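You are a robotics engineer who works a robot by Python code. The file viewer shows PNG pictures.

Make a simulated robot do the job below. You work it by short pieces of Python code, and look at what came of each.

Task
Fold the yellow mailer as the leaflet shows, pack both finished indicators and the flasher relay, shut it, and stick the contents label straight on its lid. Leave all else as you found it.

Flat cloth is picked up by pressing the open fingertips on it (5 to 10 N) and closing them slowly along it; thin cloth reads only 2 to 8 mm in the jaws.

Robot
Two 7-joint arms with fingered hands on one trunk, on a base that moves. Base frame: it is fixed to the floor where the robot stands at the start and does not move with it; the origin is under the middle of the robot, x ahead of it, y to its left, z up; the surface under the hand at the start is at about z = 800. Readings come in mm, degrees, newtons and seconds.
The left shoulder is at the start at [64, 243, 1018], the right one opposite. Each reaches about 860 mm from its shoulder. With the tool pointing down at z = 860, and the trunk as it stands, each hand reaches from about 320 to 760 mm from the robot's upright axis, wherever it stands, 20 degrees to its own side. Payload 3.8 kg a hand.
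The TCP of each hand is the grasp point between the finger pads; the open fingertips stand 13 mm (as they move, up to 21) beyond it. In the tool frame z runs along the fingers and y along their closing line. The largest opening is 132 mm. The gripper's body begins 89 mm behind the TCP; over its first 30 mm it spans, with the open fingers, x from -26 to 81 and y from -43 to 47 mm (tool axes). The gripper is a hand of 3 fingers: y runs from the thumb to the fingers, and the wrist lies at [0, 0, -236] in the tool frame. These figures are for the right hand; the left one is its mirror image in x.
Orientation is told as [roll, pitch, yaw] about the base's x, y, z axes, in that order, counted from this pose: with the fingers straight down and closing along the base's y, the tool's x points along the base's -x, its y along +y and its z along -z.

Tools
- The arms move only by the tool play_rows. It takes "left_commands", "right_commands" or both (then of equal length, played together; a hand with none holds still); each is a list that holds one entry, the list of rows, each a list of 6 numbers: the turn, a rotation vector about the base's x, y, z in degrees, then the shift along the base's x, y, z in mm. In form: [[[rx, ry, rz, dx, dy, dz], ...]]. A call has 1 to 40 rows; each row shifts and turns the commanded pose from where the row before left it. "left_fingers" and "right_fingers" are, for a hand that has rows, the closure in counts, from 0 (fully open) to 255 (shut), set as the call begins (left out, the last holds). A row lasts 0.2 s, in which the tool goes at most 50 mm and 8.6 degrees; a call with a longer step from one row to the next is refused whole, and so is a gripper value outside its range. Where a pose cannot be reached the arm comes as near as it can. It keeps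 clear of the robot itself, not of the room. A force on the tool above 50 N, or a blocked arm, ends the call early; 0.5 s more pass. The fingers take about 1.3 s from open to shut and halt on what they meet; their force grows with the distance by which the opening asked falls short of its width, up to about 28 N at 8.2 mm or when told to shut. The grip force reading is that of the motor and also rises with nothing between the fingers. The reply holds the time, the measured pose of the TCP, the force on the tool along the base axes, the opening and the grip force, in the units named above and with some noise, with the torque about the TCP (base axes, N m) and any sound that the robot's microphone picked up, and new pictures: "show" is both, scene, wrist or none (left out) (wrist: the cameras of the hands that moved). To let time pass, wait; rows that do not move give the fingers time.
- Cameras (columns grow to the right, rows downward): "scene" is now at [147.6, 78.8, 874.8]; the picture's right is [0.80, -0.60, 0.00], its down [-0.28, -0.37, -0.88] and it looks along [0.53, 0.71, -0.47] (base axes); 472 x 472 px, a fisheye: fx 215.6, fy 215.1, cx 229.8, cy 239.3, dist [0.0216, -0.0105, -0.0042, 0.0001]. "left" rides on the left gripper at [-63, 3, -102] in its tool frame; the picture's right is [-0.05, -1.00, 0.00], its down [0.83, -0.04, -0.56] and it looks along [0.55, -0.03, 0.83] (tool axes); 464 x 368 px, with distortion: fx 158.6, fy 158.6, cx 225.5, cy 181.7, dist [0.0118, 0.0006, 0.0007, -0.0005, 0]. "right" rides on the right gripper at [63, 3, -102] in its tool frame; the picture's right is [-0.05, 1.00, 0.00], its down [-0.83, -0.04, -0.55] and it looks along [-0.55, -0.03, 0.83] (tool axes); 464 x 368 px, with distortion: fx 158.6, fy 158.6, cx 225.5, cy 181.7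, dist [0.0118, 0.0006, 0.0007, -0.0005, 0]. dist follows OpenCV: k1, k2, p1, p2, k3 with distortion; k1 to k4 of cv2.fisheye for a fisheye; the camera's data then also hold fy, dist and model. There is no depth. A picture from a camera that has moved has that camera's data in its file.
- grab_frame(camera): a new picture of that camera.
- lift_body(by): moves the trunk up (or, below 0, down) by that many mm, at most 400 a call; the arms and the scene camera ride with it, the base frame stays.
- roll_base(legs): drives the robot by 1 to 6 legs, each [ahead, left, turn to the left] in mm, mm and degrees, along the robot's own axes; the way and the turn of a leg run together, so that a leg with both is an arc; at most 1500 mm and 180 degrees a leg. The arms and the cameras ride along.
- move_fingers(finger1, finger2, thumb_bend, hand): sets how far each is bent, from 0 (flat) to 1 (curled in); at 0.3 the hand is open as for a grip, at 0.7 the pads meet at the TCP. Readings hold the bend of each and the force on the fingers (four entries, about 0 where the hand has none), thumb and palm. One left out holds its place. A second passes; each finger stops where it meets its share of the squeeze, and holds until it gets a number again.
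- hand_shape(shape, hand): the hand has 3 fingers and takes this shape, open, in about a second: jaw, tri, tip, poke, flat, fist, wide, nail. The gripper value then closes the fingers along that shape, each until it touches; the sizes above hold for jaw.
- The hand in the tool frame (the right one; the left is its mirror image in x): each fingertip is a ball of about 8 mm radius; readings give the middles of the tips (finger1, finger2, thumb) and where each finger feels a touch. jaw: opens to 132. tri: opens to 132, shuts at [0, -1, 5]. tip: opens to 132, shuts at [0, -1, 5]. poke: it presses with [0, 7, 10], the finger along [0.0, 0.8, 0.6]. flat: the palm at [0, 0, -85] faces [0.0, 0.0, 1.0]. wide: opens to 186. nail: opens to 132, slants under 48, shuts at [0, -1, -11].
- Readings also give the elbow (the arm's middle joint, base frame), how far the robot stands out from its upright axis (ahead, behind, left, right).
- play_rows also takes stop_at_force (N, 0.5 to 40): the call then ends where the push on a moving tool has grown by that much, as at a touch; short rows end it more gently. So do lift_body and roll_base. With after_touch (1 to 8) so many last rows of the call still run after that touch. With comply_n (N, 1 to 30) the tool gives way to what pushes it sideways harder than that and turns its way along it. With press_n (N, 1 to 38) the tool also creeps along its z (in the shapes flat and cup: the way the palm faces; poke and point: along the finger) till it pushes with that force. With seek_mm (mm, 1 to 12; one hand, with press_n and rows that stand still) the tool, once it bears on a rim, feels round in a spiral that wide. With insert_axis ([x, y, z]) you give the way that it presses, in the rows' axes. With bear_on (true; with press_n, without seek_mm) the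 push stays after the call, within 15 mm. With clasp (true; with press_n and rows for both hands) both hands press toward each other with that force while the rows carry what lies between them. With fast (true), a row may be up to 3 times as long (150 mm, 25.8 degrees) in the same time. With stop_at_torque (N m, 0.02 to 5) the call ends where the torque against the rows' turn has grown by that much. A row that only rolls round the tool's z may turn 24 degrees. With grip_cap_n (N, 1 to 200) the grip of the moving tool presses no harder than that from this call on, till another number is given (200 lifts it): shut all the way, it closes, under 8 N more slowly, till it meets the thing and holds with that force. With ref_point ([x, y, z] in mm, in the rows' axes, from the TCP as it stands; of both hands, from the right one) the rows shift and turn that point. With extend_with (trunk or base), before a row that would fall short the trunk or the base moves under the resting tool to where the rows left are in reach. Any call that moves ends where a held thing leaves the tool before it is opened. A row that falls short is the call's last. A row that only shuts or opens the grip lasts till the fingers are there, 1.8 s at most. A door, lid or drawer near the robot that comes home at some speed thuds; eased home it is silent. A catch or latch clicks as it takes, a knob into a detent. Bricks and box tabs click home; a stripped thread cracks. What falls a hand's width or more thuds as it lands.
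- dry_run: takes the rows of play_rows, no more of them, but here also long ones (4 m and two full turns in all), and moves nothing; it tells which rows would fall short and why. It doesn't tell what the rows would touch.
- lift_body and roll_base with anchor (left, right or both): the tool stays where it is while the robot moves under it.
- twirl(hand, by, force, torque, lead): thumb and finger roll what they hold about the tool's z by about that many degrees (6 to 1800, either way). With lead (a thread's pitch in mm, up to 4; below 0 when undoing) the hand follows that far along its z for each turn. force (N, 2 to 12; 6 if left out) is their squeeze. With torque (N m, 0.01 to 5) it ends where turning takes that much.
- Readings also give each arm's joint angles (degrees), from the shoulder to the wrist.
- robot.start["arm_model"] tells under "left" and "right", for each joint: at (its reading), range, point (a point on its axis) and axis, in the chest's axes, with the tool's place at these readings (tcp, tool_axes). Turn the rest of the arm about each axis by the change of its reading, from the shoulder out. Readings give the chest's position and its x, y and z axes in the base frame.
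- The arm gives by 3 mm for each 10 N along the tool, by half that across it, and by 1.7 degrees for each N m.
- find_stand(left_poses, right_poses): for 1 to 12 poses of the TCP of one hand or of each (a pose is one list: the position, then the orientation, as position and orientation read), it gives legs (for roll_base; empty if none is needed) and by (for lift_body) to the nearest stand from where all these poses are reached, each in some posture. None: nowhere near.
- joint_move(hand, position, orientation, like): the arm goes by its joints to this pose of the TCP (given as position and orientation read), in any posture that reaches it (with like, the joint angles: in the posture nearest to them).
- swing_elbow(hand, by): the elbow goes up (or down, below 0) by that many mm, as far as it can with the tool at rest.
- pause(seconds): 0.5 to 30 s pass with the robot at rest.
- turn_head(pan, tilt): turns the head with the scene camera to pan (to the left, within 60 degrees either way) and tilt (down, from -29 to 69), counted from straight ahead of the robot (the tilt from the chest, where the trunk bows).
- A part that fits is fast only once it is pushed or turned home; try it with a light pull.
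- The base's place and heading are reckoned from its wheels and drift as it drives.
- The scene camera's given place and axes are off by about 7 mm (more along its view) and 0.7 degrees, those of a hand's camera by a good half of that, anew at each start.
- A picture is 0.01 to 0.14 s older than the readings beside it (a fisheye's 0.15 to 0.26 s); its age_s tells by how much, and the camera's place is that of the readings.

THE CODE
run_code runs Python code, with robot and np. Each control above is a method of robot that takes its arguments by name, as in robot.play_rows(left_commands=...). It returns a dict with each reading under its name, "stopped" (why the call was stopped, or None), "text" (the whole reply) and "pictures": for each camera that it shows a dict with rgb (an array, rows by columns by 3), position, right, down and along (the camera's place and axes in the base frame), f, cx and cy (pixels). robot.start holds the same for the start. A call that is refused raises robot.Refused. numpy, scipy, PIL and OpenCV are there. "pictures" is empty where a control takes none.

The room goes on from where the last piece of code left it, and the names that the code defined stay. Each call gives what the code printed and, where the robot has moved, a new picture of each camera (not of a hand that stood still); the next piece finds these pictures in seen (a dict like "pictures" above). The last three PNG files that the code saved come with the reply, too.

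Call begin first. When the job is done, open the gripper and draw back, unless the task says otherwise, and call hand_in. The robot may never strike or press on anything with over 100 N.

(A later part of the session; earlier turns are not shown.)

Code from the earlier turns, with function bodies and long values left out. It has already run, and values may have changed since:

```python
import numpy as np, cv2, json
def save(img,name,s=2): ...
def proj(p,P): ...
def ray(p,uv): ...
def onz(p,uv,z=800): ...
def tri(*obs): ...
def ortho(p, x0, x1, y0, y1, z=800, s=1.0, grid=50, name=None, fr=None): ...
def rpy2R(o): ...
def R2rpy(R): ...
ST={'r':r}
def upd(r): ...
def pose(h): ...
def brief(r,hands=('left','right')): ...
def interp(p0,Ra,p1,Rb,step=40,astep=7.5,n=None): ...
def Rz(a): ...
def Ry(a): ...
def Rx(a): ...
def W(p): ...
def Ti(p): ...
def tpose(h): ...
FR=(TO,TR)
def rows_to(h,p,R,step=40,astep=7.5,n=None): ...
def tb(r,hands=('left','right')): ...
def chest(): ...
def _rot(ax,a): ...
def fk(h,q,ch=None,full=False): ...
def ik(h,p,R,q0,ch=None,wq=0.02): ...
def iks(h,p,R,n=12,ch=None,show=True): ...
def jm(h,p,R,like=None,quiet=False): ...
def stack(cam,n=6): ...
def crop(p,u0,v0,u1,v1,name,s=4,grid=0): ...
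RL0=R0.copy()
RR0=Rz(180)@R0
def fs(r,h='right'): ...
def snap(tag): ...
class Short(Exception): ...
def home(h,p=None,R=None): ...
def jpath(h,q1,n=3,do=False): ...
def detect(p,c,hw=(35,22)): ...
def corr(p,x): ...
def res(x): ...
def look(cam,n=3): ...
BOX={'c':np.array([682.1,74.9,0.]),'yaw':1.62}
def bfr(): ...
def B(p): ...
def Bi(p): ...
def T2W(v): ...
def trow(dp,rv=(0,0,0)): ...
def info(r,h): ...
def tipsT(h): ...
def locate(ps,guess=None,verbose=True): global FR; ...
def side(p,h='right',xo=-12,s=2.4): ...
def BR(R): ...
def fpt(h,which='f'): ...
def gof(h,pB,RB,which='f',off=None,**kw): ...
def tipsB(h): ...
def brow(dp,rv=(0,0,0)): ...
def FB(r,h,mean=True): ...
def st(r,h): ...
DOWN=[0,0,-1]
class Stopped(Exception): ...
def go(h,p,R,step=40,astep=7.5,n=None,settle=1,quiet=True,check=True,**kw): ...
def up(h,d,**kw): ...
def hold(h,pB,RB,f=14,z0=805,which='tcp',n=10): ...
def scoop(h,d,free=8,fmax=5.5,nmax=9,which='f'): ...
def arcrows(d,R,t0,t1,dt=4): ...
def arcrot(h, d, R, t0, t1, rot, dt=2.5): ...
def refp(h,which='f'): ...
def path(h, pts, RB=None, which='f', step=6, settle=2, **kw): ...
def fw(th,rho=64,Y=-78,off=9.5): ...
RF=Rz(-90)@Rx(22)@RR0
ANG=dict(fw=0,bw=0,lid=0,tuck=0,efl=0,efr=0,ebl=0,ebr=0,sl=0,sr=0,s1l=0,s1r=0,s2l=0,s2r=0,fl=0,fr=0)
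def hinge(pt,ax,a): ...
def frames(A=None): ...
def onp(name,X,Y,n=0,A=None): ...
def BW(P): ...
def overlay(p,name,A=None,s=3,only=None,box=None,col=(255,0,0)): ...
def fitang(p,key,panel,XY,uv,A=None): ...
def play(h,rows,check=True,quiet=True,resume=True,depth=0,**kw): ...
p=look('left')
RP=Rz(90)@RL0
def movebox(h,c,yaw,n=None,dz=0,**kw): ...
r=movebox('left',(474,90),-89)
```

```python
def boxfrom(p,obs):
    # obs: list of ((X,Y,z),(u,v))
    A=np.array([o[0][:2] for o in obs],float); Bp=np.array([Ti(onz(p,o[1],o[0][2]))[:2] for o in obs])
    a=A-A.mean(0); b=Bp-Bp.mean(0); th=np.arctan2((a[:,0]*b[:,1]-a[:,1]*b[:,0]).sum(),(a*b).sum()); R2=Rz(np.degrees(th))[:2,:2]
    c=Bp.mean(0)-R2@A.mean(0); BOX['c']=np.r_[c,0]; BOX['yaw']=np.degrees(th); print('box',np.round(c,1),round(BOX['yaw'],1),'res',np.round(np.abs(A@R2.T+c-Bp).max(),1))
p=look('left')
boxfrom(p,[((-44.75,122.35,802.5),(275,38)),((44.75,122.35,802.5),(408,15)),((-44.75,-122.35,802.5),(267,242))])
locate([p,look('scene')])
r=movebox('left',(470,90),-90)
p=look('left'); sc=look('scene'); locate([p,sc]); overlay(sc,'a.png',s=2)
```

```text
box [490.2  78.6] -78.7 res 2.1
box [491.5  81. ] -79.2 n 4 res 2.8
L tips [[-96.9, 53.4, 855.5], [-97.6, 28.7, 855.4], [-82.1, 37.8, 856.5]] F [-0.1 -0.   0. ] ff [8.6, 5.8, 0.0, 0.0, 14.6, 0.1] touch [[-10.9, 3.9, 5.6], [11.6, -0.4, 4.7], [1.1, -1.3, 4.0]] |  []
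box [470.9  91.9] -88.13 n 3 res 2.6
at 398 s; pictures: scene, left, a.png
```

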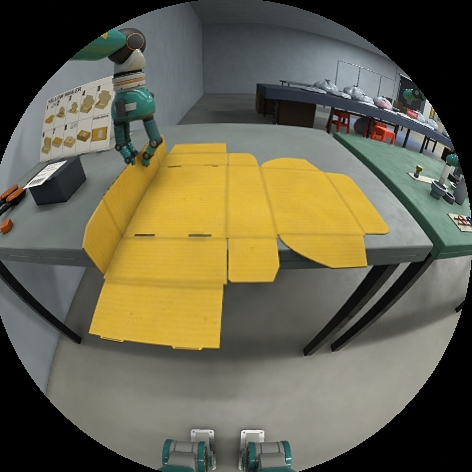

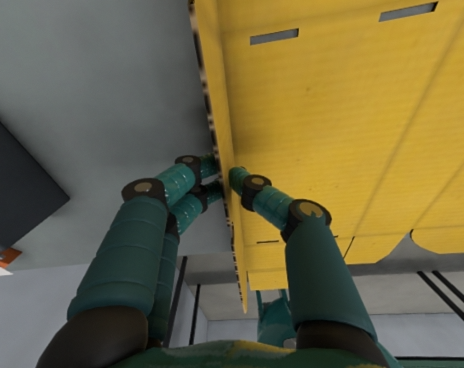

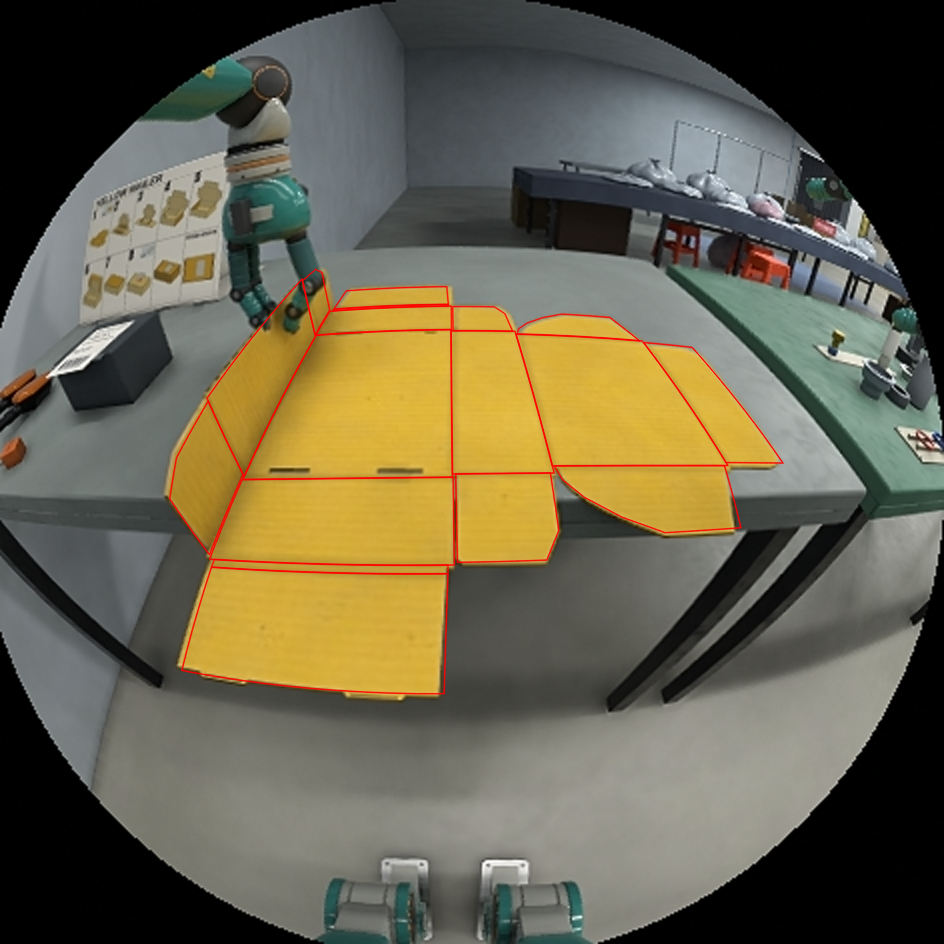

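```python
r=play('left',[[0]*6]*3,left_fingers=170,grip_cap_n=200)
up('left',90)
r=gof('left',[-30,0,950],Rz(20)@RL0,which='tcp')
r=upd(robot.hand_shape(hand='left',shape='wide'))
r=gof('left',[0,0,930],RL0,which='tcp',settle=3); tb(r,('left',))
p=look('left'); locate([p])
hold('left',[-30,0],RL0,f=20)
def lidpose(th,X=248,Y=-170):
    e=min(th,35)/35; A={'bw':th,'lid':17*e,'fr':14*e}
    return onp('fr',X,Y,-9.5,A)
def lidR(th): return Ry(-0.55*th)@Rx(22)@RR0
for th in (0,30,60,85):
    R=BR(lidR(th)); pt=B(lidpose(th))-R@fpt('right','f2'); print(th,np.round(lidpose(th)),np.round(pt)); q,e,ea=ik('right',pt,R,ST['r']['right_joint angles']); print('   ',np.round(q),round(e,1))
```

```text
t 405.6 stopped: None
  left [471.   90.8 930.3] [ -0.3   0.  -88.3] F [ 0.3 -1.4 -1. ] w 185.9 g 0.0 J [98, 37, -86, 70, -81, 80, -127]
  > left joints allow a turn about the tool's z of: [40.0, -320.0]
box [470.4  92. ] -89.13 n 4 res 0.7
L tips [[-19.4, 105.3, 810.1], [-43.2, 104.5, 809.3], [-31.7, -100.4, 809.8]] F [-1.9 -1.3 16.1] ff [5.3, 7.6, 0.1, 0.0, 9.6, 0.1] touch [[-10.6, 103.3, -7.1], [11.6, 102.1, -7.9], [0.3, -102.6, -9.8]] |  []
0 [ 248. -170.  792.] [ 320. -170.  804.]
    [  57.   57.  -71.  126. -140.   80.   84.] 0.0
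30 [ 212. -171.  902.] [ 318. -130.  916.]
    [  87.   46.  -81.  127. -118.  101.   95.] 0.0
60 [ 139. -171.  953.] [317. -53. 970.]
    [113.  24. -96. 108. -96. 102.  98.] 0.0
85 [  70. -171.  962.] [316.  20. 979.]
    [ 124.    2. -105.   83.  -83.  103.   88.] 0.0
at 410 s; pictures: scene, left
```

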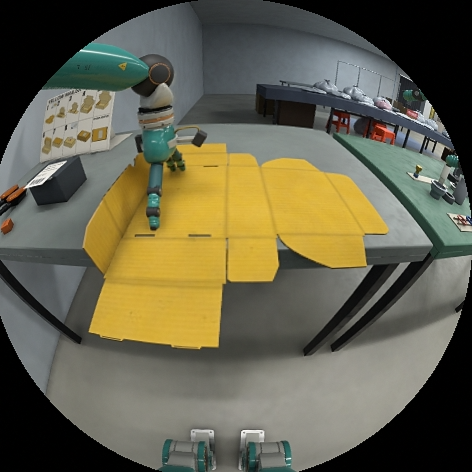

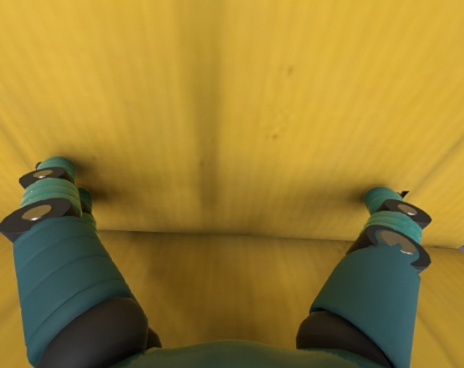

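```python
fs(ST['r'])
r=gof('right',[248,-210,870],lidR(0),which='f2'); tb(r,('right',))
r=path('right',[[248,-208,786]],lidR(0),which='f2',step=15,stop_at_force=6); st(r,'right')
r=path('right',[[248,-170,786]],lidR(0),which='f2',step=8,stop_at_force=6); st(r,'right')
for a,b in ((0,12),(12,30)):
    ts=np.linspace(a,b,5)
    r=path('right',[lidpose(t) for t in ts],[lidR(t) for t in ts],which='f2',step=10,settle=3); print(b,end=' '); st(r,'right')
st(r,'left')
overlay(look('scene'),'a.png',A={'bw':30,'lid':15,'fr':12},s=2)
```

```text
fingers [[10.9, 15.8, 5.6], [-12.1, 18.5, 5.2], [0.0, -101.5, -11.9]] [0.65, 0.64, 0.3] [0.1, 0.1, 0.0, 0.0, 0.0, 0.1] 103.5 0.1 None
t 412.1 stopped: None
  right [ 281.6 -172.5  882.4] [-22.3  -0.2  90.4] F [-0.4 -0.9 -0.2] w 103.5 g 0.0 J [67, 64, -71, 141, -130, 86, 92]
  > right joints allow a turn about the tool's z of: [110.0, -310.0]
R tips [[271.0, -207.5, 786.8], [248.0, -210.2, 786.1], [259.7, -105.2, 846.8]] F [0.4 0.3 0.1] ff [0.0, 0.0, 0.0, 0.0, 0.1, 0.0] touch None |  []
R tips [[271.4, -168.8, 784.9], [247.0, -169.1, 785.3], [258.8, -64.1, 845.9]] F [-0.1 -2.9  0.2] ff [1.7, 0.5, 0.0, 0.0, 0.0, 0.1] touch [[12.1, 27.9, -16.5], [-10.9, 28.0, -16.0], None] |  []
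12 R tips [[268.1, -168.6, 844.0], [243.9, -170.9, 839.6], [248.7, -65.5, 901.8]] F [ 0.4 -0.2 -1.7] ff [0.4, 1.1, 0.1, 0.1, 0.0, 0.0] touch [[11.3, 26.1, -14.8], [-12.4, 26.7, -13.1], None] |  []
  (thing left tool in row 5 of 12 )
30 R tips [[235.4, -167.2, 911.9], [212.8, -169.5, 902.8], [207.7, -64.4, 966.0]] F [ 1.   0.2 -2.4] ff [0.0, 2.2, 0.0, 0.0, 0.1, 0.0] touch [None, [-13.2, 19.3, -2.2], None] |  []
L tips [[-17.3, 104.7, 808.3], [-41.9, 104.0, 808.1], [-30.1, -99.9, 809.0]] F [-1.3 -1.1 20.4] ff [5.3, 5.5, 0.0, 0.0, 9.4, 0.1] touch [[-11.0, 102.7, -6.6], [11.6, 103.0, -6.8], [0.5, -102.0, -10.2]] |  []
at 425 s; pictures: scene, right, a.png
```

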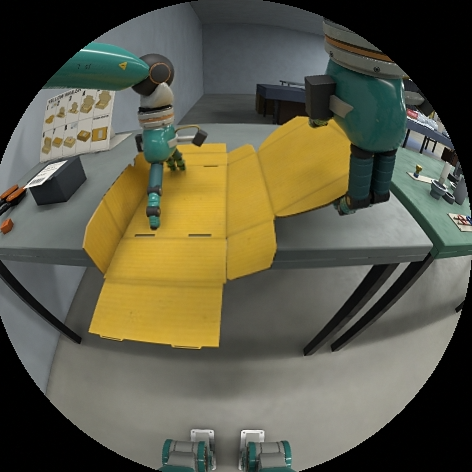

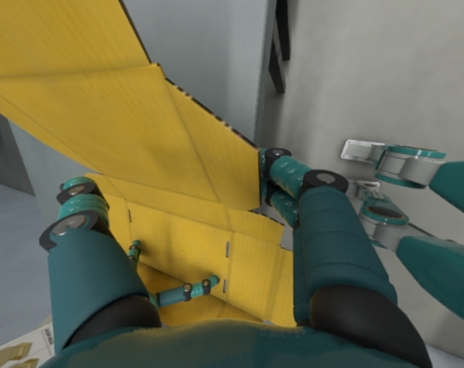

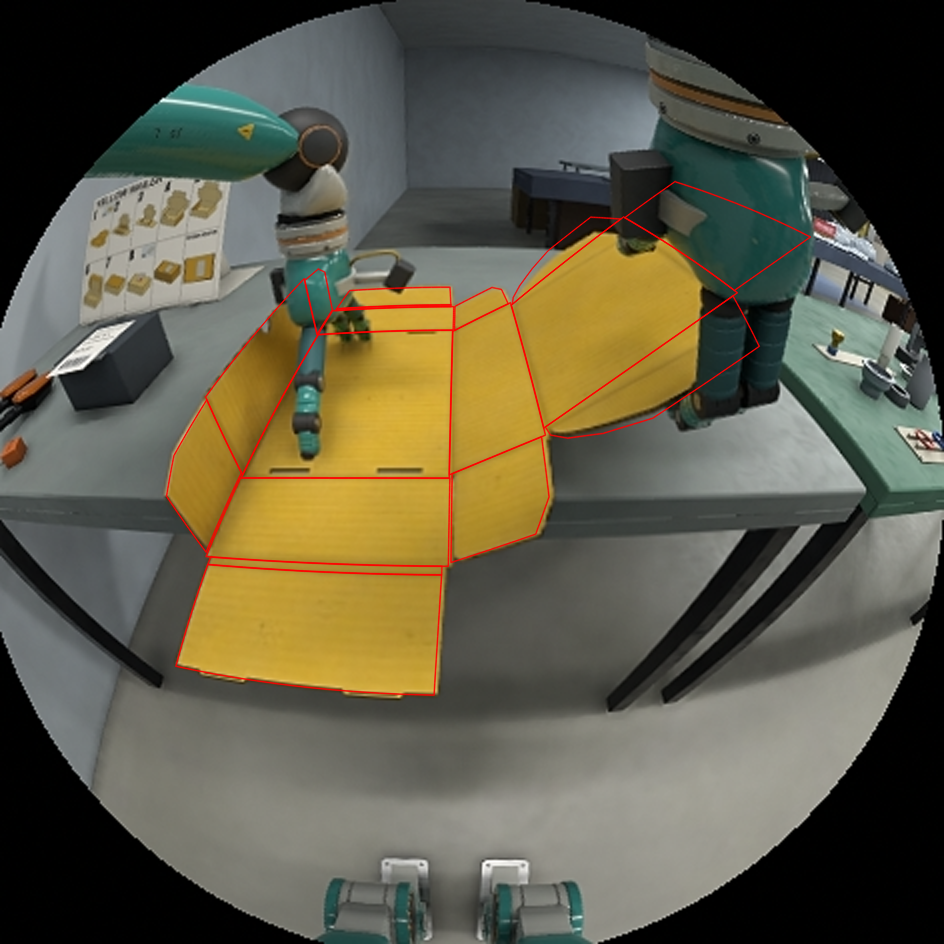

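```python
def lidpose(th,X=248,Y=-168):
    e=min(th,30)/30; A={'bw':th,'lid':10*e,'fr':24*e}
    return onp('fr',X,Y,-9.5,A)
print(np.round(lidpose(30)))
for a,b in ((30,48),(48,66)):
    ts=np.linspace(a,b,5)
    r=path('right',[lidpose(t) for t in ts],[lidR(t) for t in ts],which='f2',step=10,settle=3); print(b,end=' '); st(r,'right')
st(r,'left')
overlay(look('scene'),'a.png',A={'bw':66,'lid':10,'fr':24},s=2)
```

```text
[ 210. -167.  905.]
48 R tips [[190.9, -166.8, 950.0], [170.6, -170.8, 937.1], [154.0, -64.2, 998.9]] F [ 1.6 -0.  -1.5] ff [0.0, 1.9, 0.0, 0.1, 0.0, 0.0] touch [None, [-13.8, 16.5, 2.6], None] |  []
66 R tips [[143.6, -163.6, 975.1], [125.8, -167.6, 958.9], [98.9, -60.9, 1016.9]] F [ 1.7 -0.4 -1.3] ff [0.1, 2.1, 0.0, 0.0, 0.1, 0.0] touch [None, [-14.4, 16.2, 2.9], None] |  []
L tips [[-17.7, 105.2, 808.3], [-41.5, 104.3, 808.8], [-29.8, -99.8, 809.1]] F [-1.8 -0.6 20.7] ff [4.0, 6.4, 0.0, 0.0, 9.6, 0.1] touch [[-10.4, 102.6, -7.4], [12.1, 102.5, -7.4], [0.2, -101.7, -9.7]] |  []
at 430 s; pictures: scene, right, a.png
```

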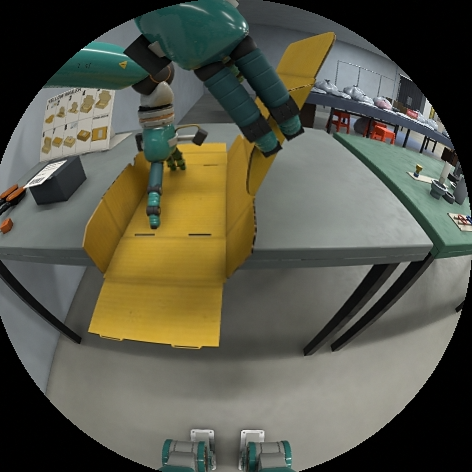

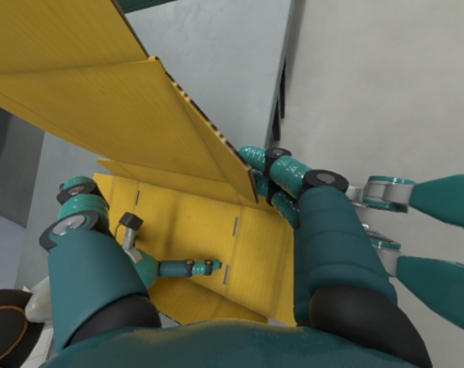

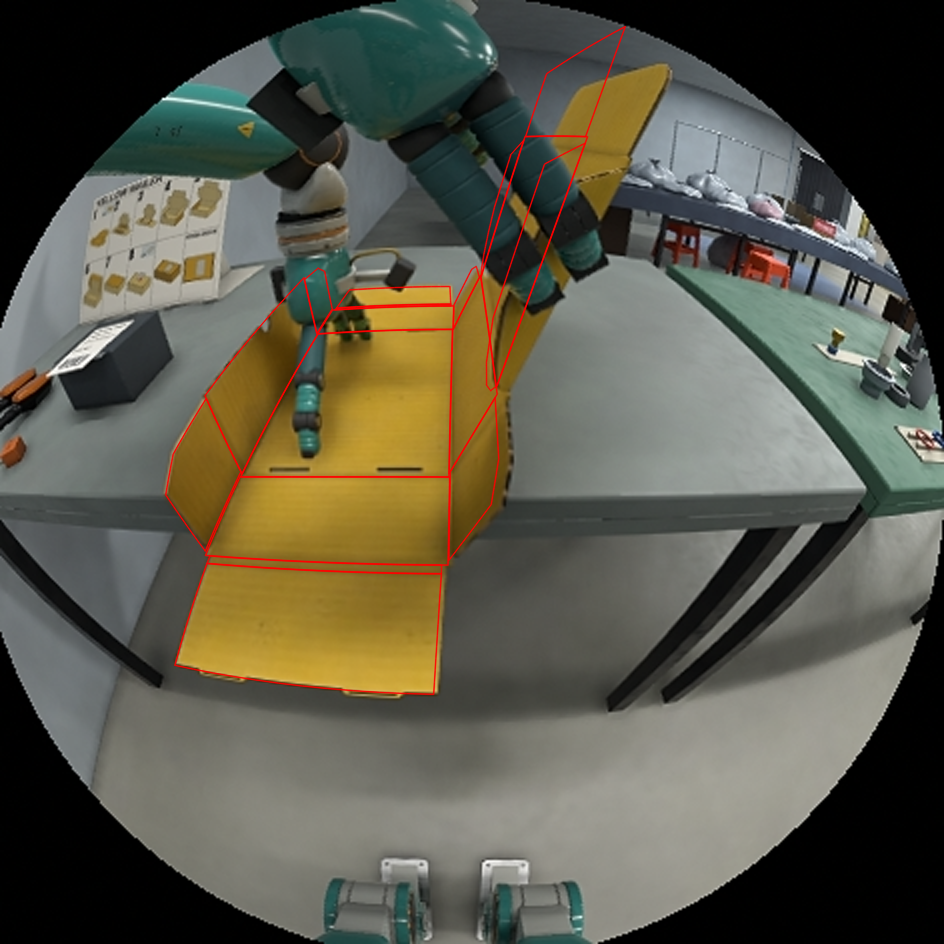

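```python
def lp(th,Y,lid=9,fr=24,X=248): return onp('fr',X,Y,-9.5,{'bw':th,'lid':lid,'fr':fr})
print(np.round(lp(60,-168,5,35)),np.round(lp(62,-145,8,24)))
r=path('right',[lp(62,-145,8,24)],lidR(66),which='f2',step=5,settle=3); st(r,'right')
for a,b in ((62,76),(76,88)):
    ts=np.linspace(a,b,4)
    r=path('right',[lp(t,-145,8,24) for t in ts],[lidR(t+4) for t in ts],which='f2',step=10,settle=3); print(b,end=' '); st(r,'right')
st(r,'left')
overlay(look('scene'),'a.png',A={'bw':88,'lid':8,'fr':24},s=2)
```

```text
[ 140. -164.  956.] [ 148. -146.  952.]
R tips [[166.4, -142.5, 968.8], [148.0, -144.6, 952.8], [121.5, -39.1, 1010.5]] F [ 0.9 -2.   0.4] ff [1.2, 1.4, 0.0, 0.0, 0.0, 0.1] touch [[10.4, 9.9, 4.7], [-13.0, 14.4, 5.5], None] |  []
76 R tips [[126.2, -143.7, 979.5], [110.2, -146.8, 961.0], [75.7, -41.4, 1014.7]] F [ 1.4 -1.2 -0.7] ff [0.7, 1.1, 0.0, 0.1, 0.0, 0.0] touch [[10.3, 8.8, 3.9], [-12.4, 13.3, 4.8], None] |  []
88 R tips [[89.0, -143.6, 985.9], [75.0, -146.6, 965.8], [35.8, -41.0, 1015.7]] F [ 1.5 -1.   0.1] ff [0.6, 0.9, 0.0, 0.0, 0.1, 0.0] touch [[10.3, 9.0, 4.6], [-13.2, 13.0, 6.8], None] |  []
L tips [[-16.4, 104.9, 808.7], [-40.7, 105.2, 808.4], [-28.5, -99.0, 809.2]] F [-1.1 -0.5 19.8] ff [5.1, 5.7, 0.1, 0.1, 9.3, 0.0] touch [[-11.8, 101.7, -6.7], [12.1, 102.2, -7.0], [-0.2, -101.8, -9.0]] |  []
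at 437 s; pictures: scene, right, a.png
```

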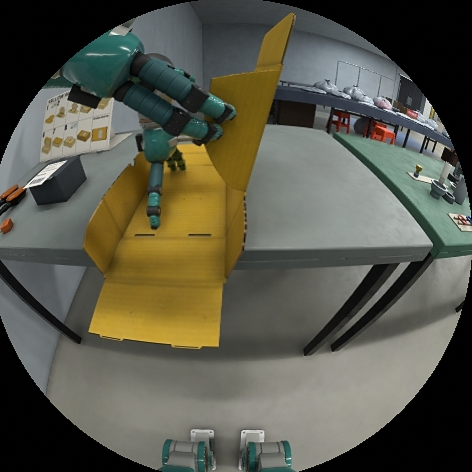

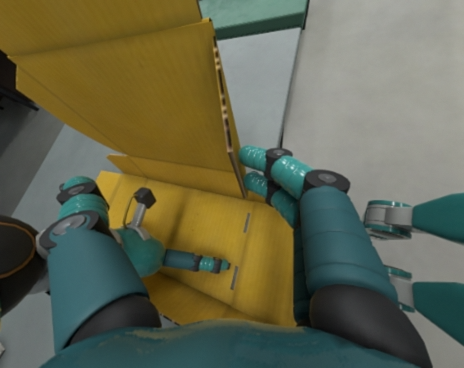

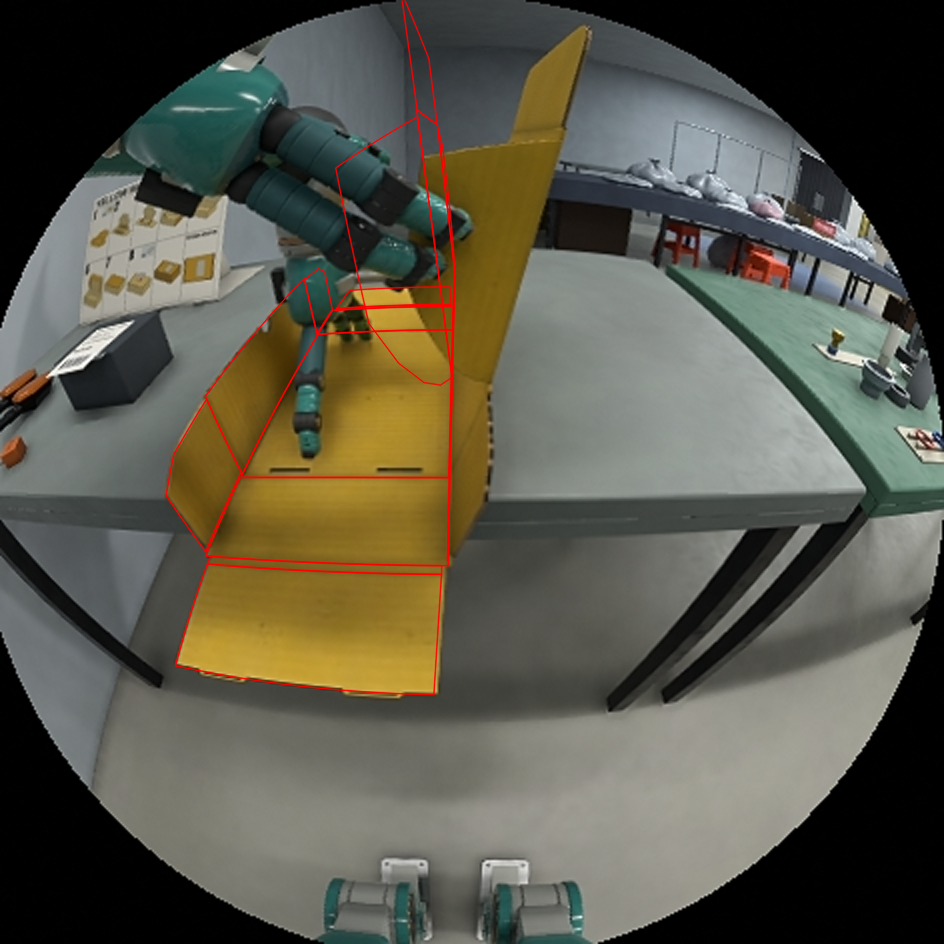

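```python
pts=[lp(76,-146,8,24),lp(62,-148,8,24),lp(50,-160,6,30),lp(38,-172,4,35),lp(28,-180,2,35)]
r=path('right',pts,[lidR(t) for t in (80,66,52,40,30)],which='f2',step=12,settle=3); st(r,'right')
overlay(look('scene'),'a.png',A={'bw':30,'lid':0,'fr':40},s=2)
```

```text
(thing left tool in row 12 of 19 )
R tips [[234.0, -170.5, 915.0], [211.7, -173.2, 906.1], [206.8, -69.2, 966.7]] F [-0.1 -0.2  0.3] ff [0.1, 0.1, 0.1, 0.1, 0.1, 0.1] touch None |  []
at 442 s; pictures: scene, right, a.png
```

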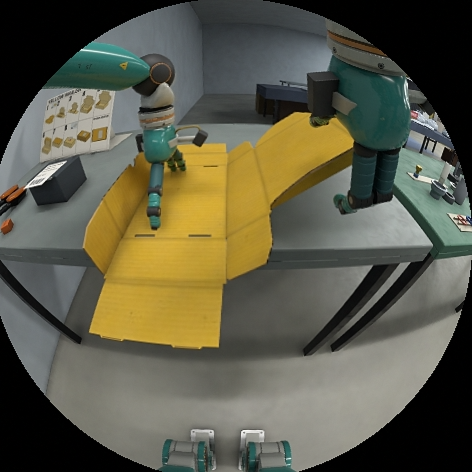

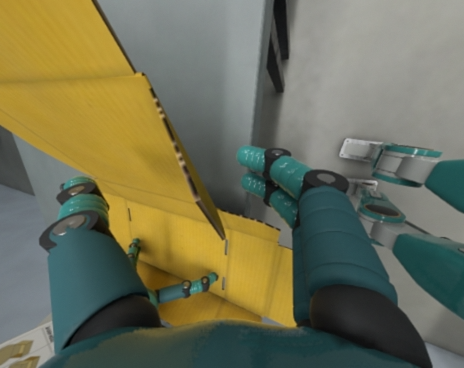

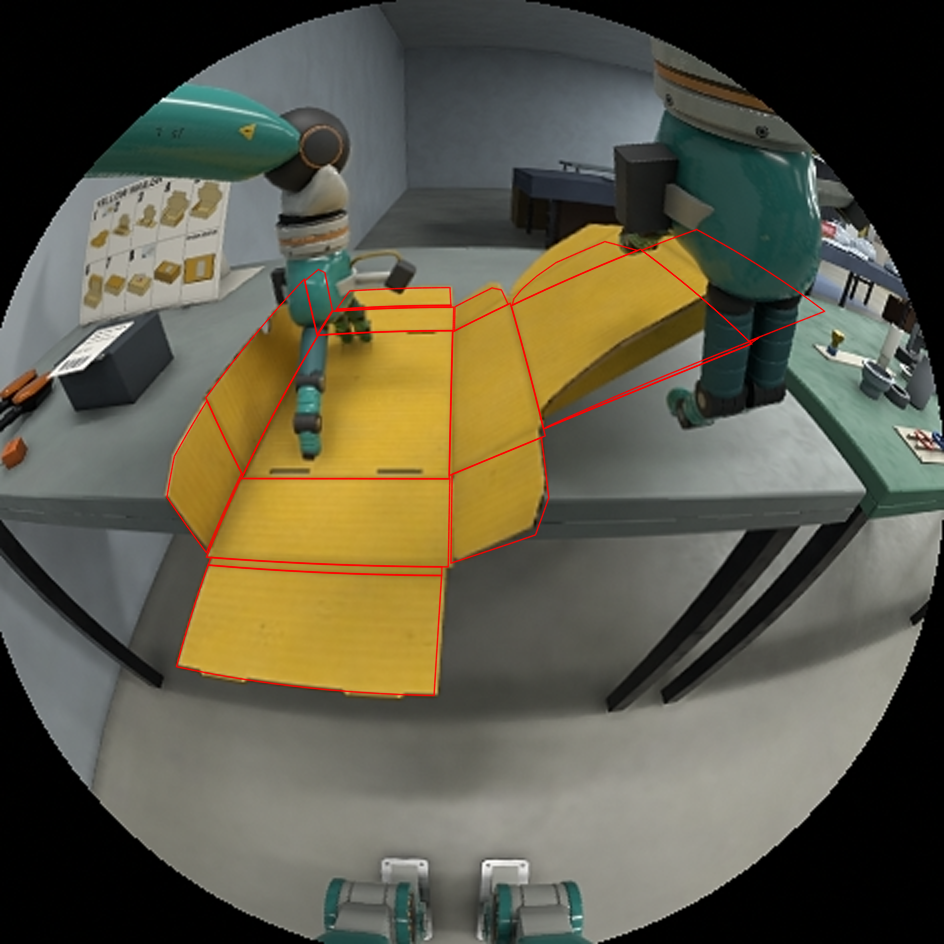

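```python
ANG.update(bw=36,lid=0,fr=55)
r=path('right',[[225,-215,910]],lidR(30),which='f2',step=10)
r=path('right',[[225,-215,1010]],lidR(30),which='f2',step=20)
r=path('right',[[250,-170,1060]],Ry(-10)@RR0,which='f2',step=20)
r=upd(robot.hand_shape(hand='right',shape='jaw'))
r=play('right',[[0]*6]*3,right_fingers=222)
r=play('left',[[0]*6]*3,press_n=8,insert_axis=DOWN)
r=play('left',[trow([-37/6,0,0])]*6+[[0]*6]*2,press_n=8,insert_axis=DOWN)
r=play('left',[[0]*6]*5,press_n=18,bear_on=True,insert_axis=DOWN); st(r,'left')
sc=look('scene'); BOX['c'][0]-=35; overlay(sc,'a.png',s=2)
```

```text
L tips [[-18.4, 66.6, 808.2], [-42.2, 66.8, 807.9], [-30.5, -138.2, 808.7]] F [-1.2 -1.5 17.1] ff [5.2, 4.0, 0.0, 0.0, 9.0, 0.0] touch [[-12.8, 101.6, -7.2], [12.4, 103.0, -7.2], [0.6, -102.7, -9.2]] |  []
at 455 s; pictures: scene, right, left, a.png
```

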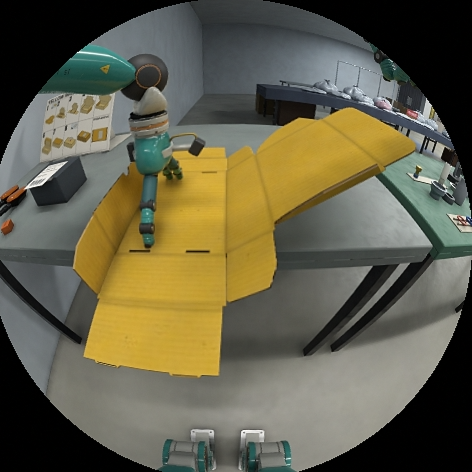

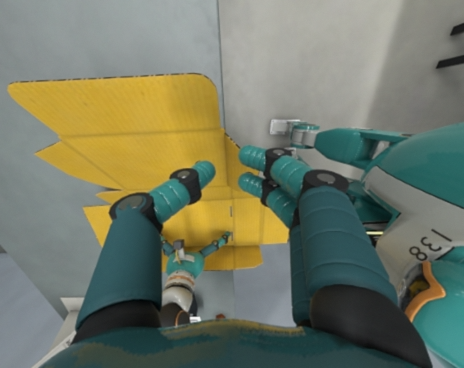

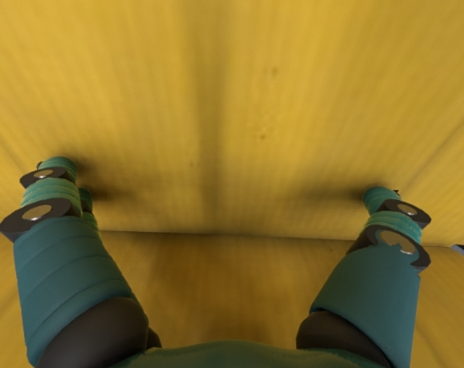

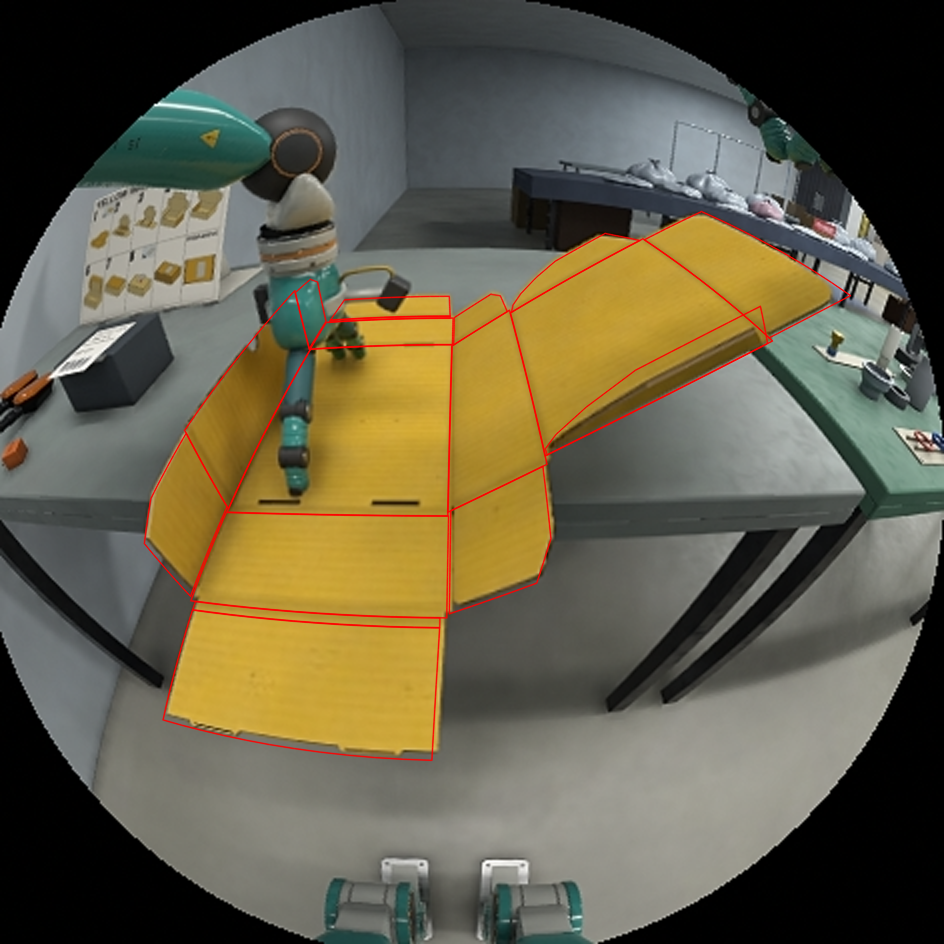

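```python
ANG.update(fr=40); BOX['c'][0]+=3
RV=Rz(90)@RR0
r=gof('right',[200,-160,1010],RV,which='tcp',settle=3); tb(r,('right',))
p=look('right'); sc=look('scene'); locate([sc])
overlay(p,'a.png',s=2)
ortho(sc,-150,420,-220,-60,z=800,s=3,grid=20,name='b.png',fr=bfr())
```

```text
t 458.4 stopped: None
  right [ 281.8 -111.1 1011.8] [ 1.000e-01  3.000e-01 -1.794e+02] F [-0.  -0.3 -0.8] w 16.5 g 0.0 J [117, 60, -96, 121, -72, 72, -11]
  > right joints allow a turn about the tool's z of: [210.0, -160.0]
box [439.5  90.3] -88.94 n 3 res 1.5
at 458 s; pictures: scene, right, a.png, b.png
```

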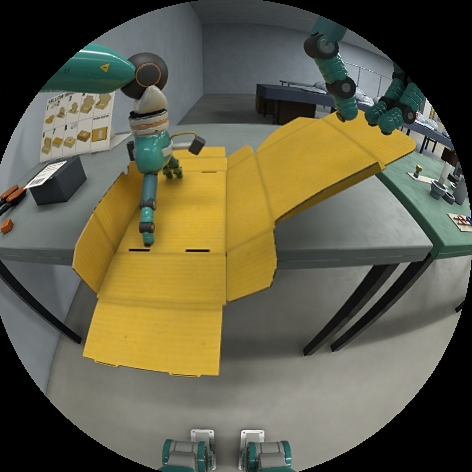

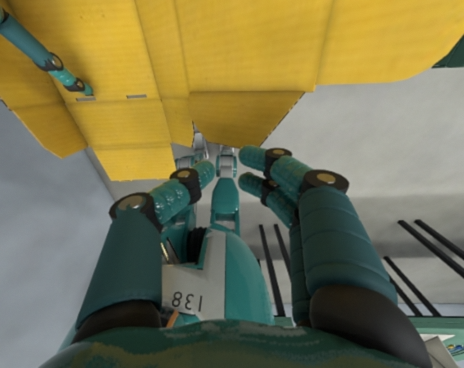

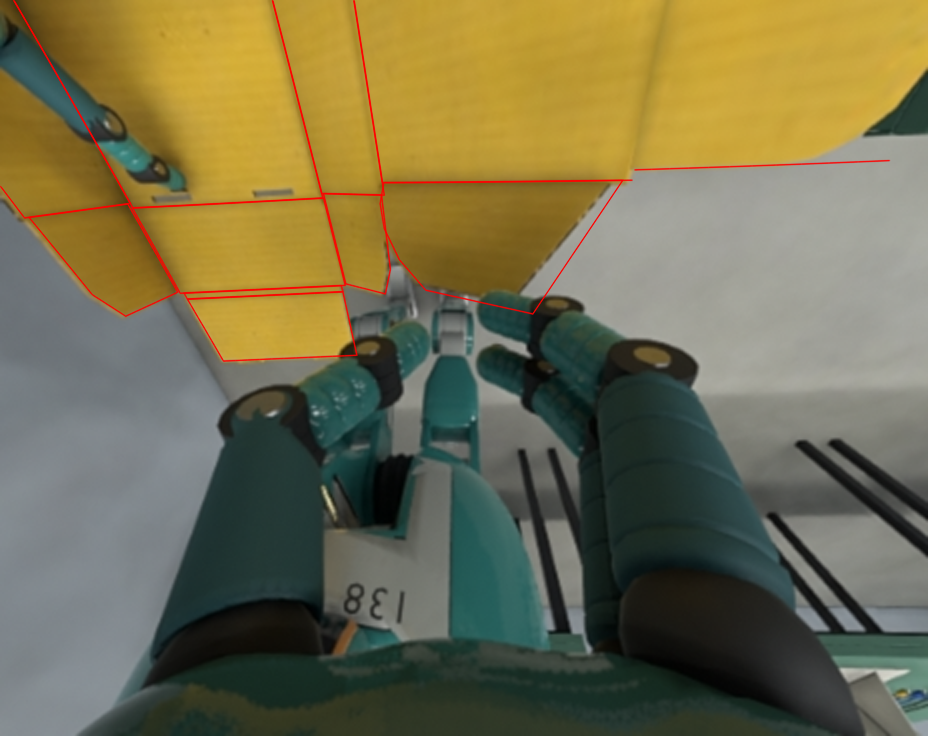

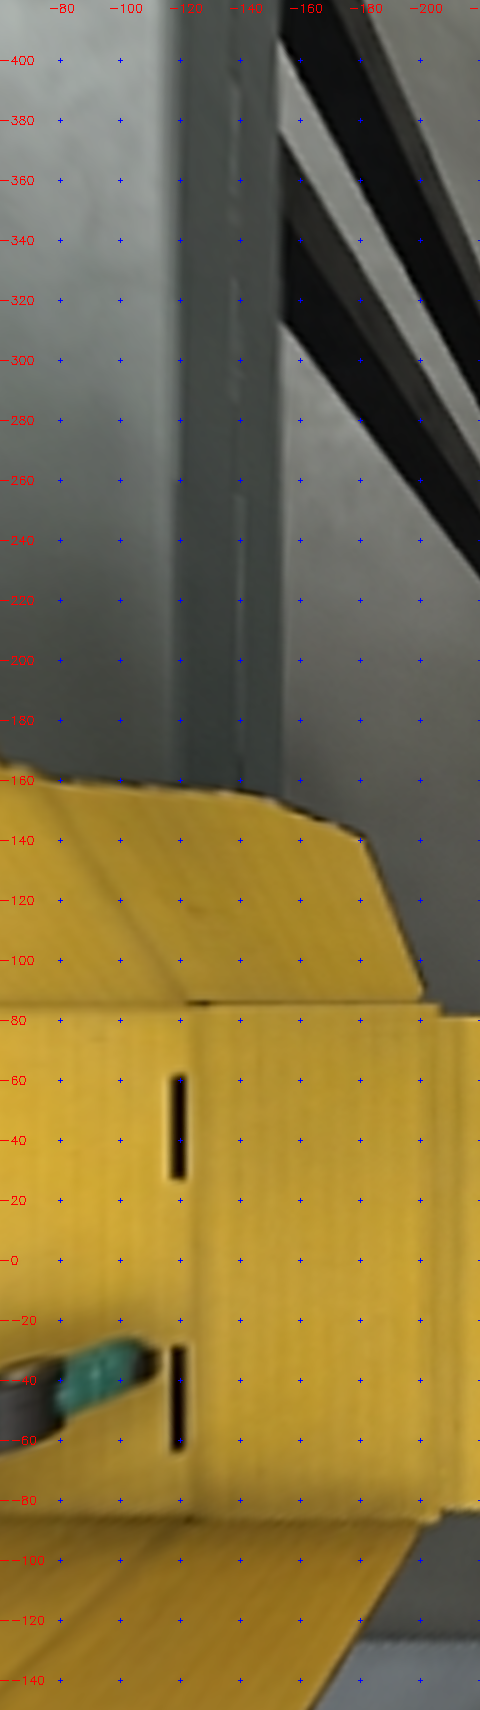

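```python
def fp(bw,fr,lev=50,X=275): return onp('fr',X,-117-lev,9.5,{'bw':bw,'fr':fr,'lid':0})
def RVr(a): return Ry(-a)@RV
p0=fp(36,40); print(p0)
r=path('right',[p0+[-15,0,25]],RVr(22),which='f2',step=15); st(r,'right')
r=path('right',[fp(36,40),fp(27,37),fp(18,33)],[RVr(22),RVr(17),RVr(12)],which='f2',step=7,settle=3); st(r,'right')
r=path('right',[fp(9,28),fp(0,24)],[RVr(6),RVr(0)],which='f2',step=7,settle=3); st(r,'right')
r=path('right',[fp(0,12,53),[275,-173,811]],RV,which='f2',step=5,settle=3); st(r,'right')
overlay(look('scene'),'a.png',A={'bw':0,'fr':0},s=2)
```

```text
[ 215.44912211 -149.19573986  945.36195381]
R tips [[200.7, -124.6, 970.5], [200.2, -148.4, 970.2], [169.2, -137.0, 959.6]] F [0.  0.3 0. ] ff [0.0, 0.0, 0.0, 0.0, 0.1, 0.0] touch None |  []
R tips [[254.3, -129.7, 894.0], [255.5, -153.8, 894.3], [221.4, -142.1, 888.7]] F [-0.1  0.1 -0.1] ff [0.0, 0.2, 0.0, 0.0, 0.0, 0.0] touch None |  []
R tips [[274.0, -135.1, 830.0], [274.9, -159.2, 830.3], [240.7, -147.7, 831.8]] F [-0.4  0.1  0.8] ff [0.0, 1.2, 0.0, 0.1, 0.0, 0.0] touch [None, [-16.1, 14.6, 13.6], None] |  []
R tips [[274.9, -149.4, 811.9], [274.9, -173.7, 811.3], [242.1, -161.1, 812.8]] F [0.1 0.7 1.3] ff [0.9, 0.0, 0.1, 0.0, 0.6, 0.0] touch [[16.6, 14.7, 14.3], None, [3.6, -20.4, 14.8]] |  []
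at 469 s; pictures: scene, right, a.png
```

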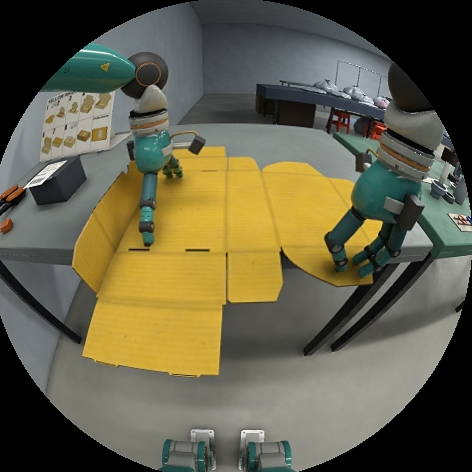

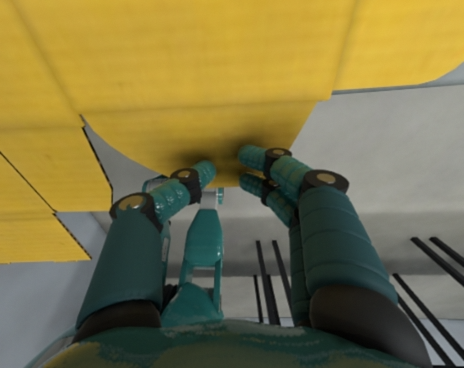

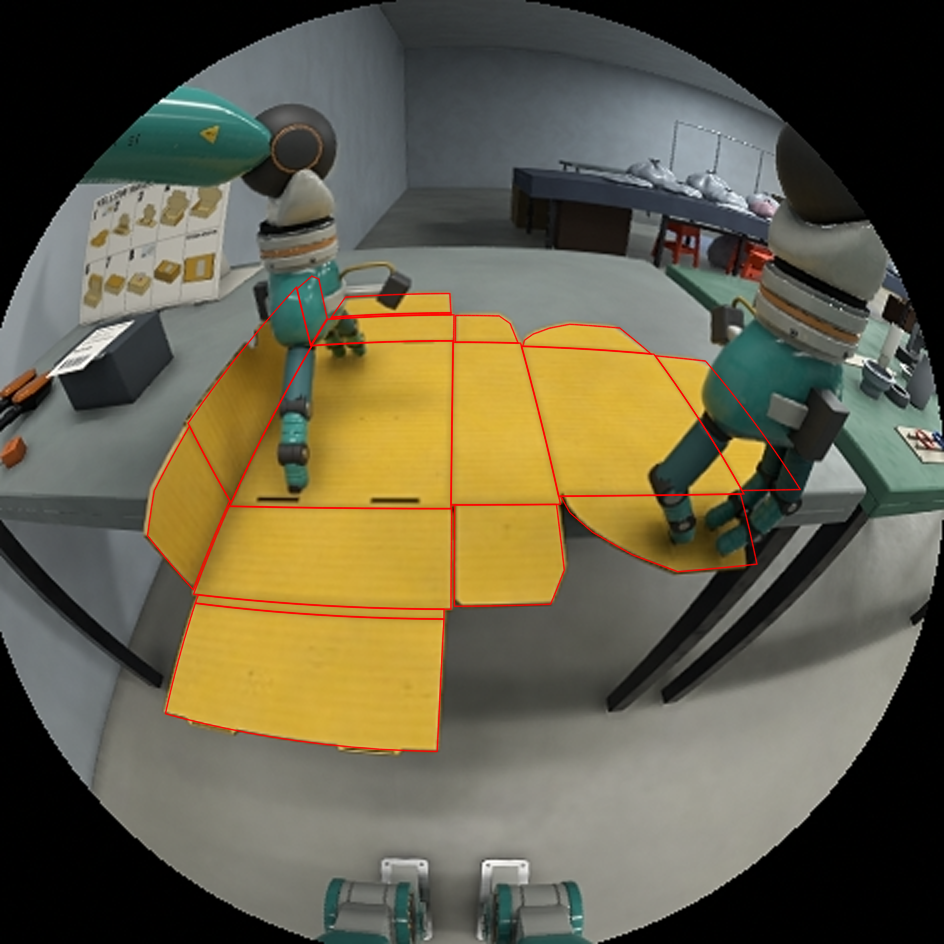

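```python
def f1p(a,lev=40): return onp('fr',275,-117-lev,9.8,{'bw':0,'fr':a,'lid':0})
for a in (-12,-24,-36):
    r=path('right',[f1p(a)],RV,which='f1',step=3,settle=3); print(a,end=' '); st(r,'right')
    if np.linalg.norm(FB(r,'right'))>7: break
overlay(look('scene'),'a.png',A={'bw':0,'fr':a},s=2)
r=path('right',[f1p(0),f1p(0)+[-8,0,50],f1p(0)+[-30,-20,110],f1p(0)+[-60,-30,200]],RV,which='f1',step=15,settle=3)
overlay(look('scene'),'b.png',A={'bw':25,'fr':0},s=2)
```

```text
-12 R tips [[276.5, -157.4, 802.5], [275.6, -181.3, 802.3], [242.6, -169.1, 803.4]] F [-0.1  0.3  1.3] ff [1.1, 0.0, 0.0, 0.0, 0.0, 0.1] touch [[15.1, 15.0, 14.0], None, None] |  []
-24 R tips [[274.2, -158.2, 794.7], [273.3, -182.1, 794.6], [240.3, -169.9, 795.9]] F [0.6 0.1 2.4] ff [1.9, 0.1, 0.1, 0.0, 0.0, 0.0] touch [[17.1, 16.2, 15.0], None, None] |  []
-36 R tips [[274.9, -155.3, 785.2], [274.6, -179.8, 784.9], [241.8, -167.3, 786.1]] F [ 0.6 -0.8  2.6] ff [2.6, 0.0, 0.0, 0.1, 0.0, 0.0] touch [[15.9, 15.2, 14.2], None, None] |  []
at 478 s; pictures: scene, right, a.png, b.png
```

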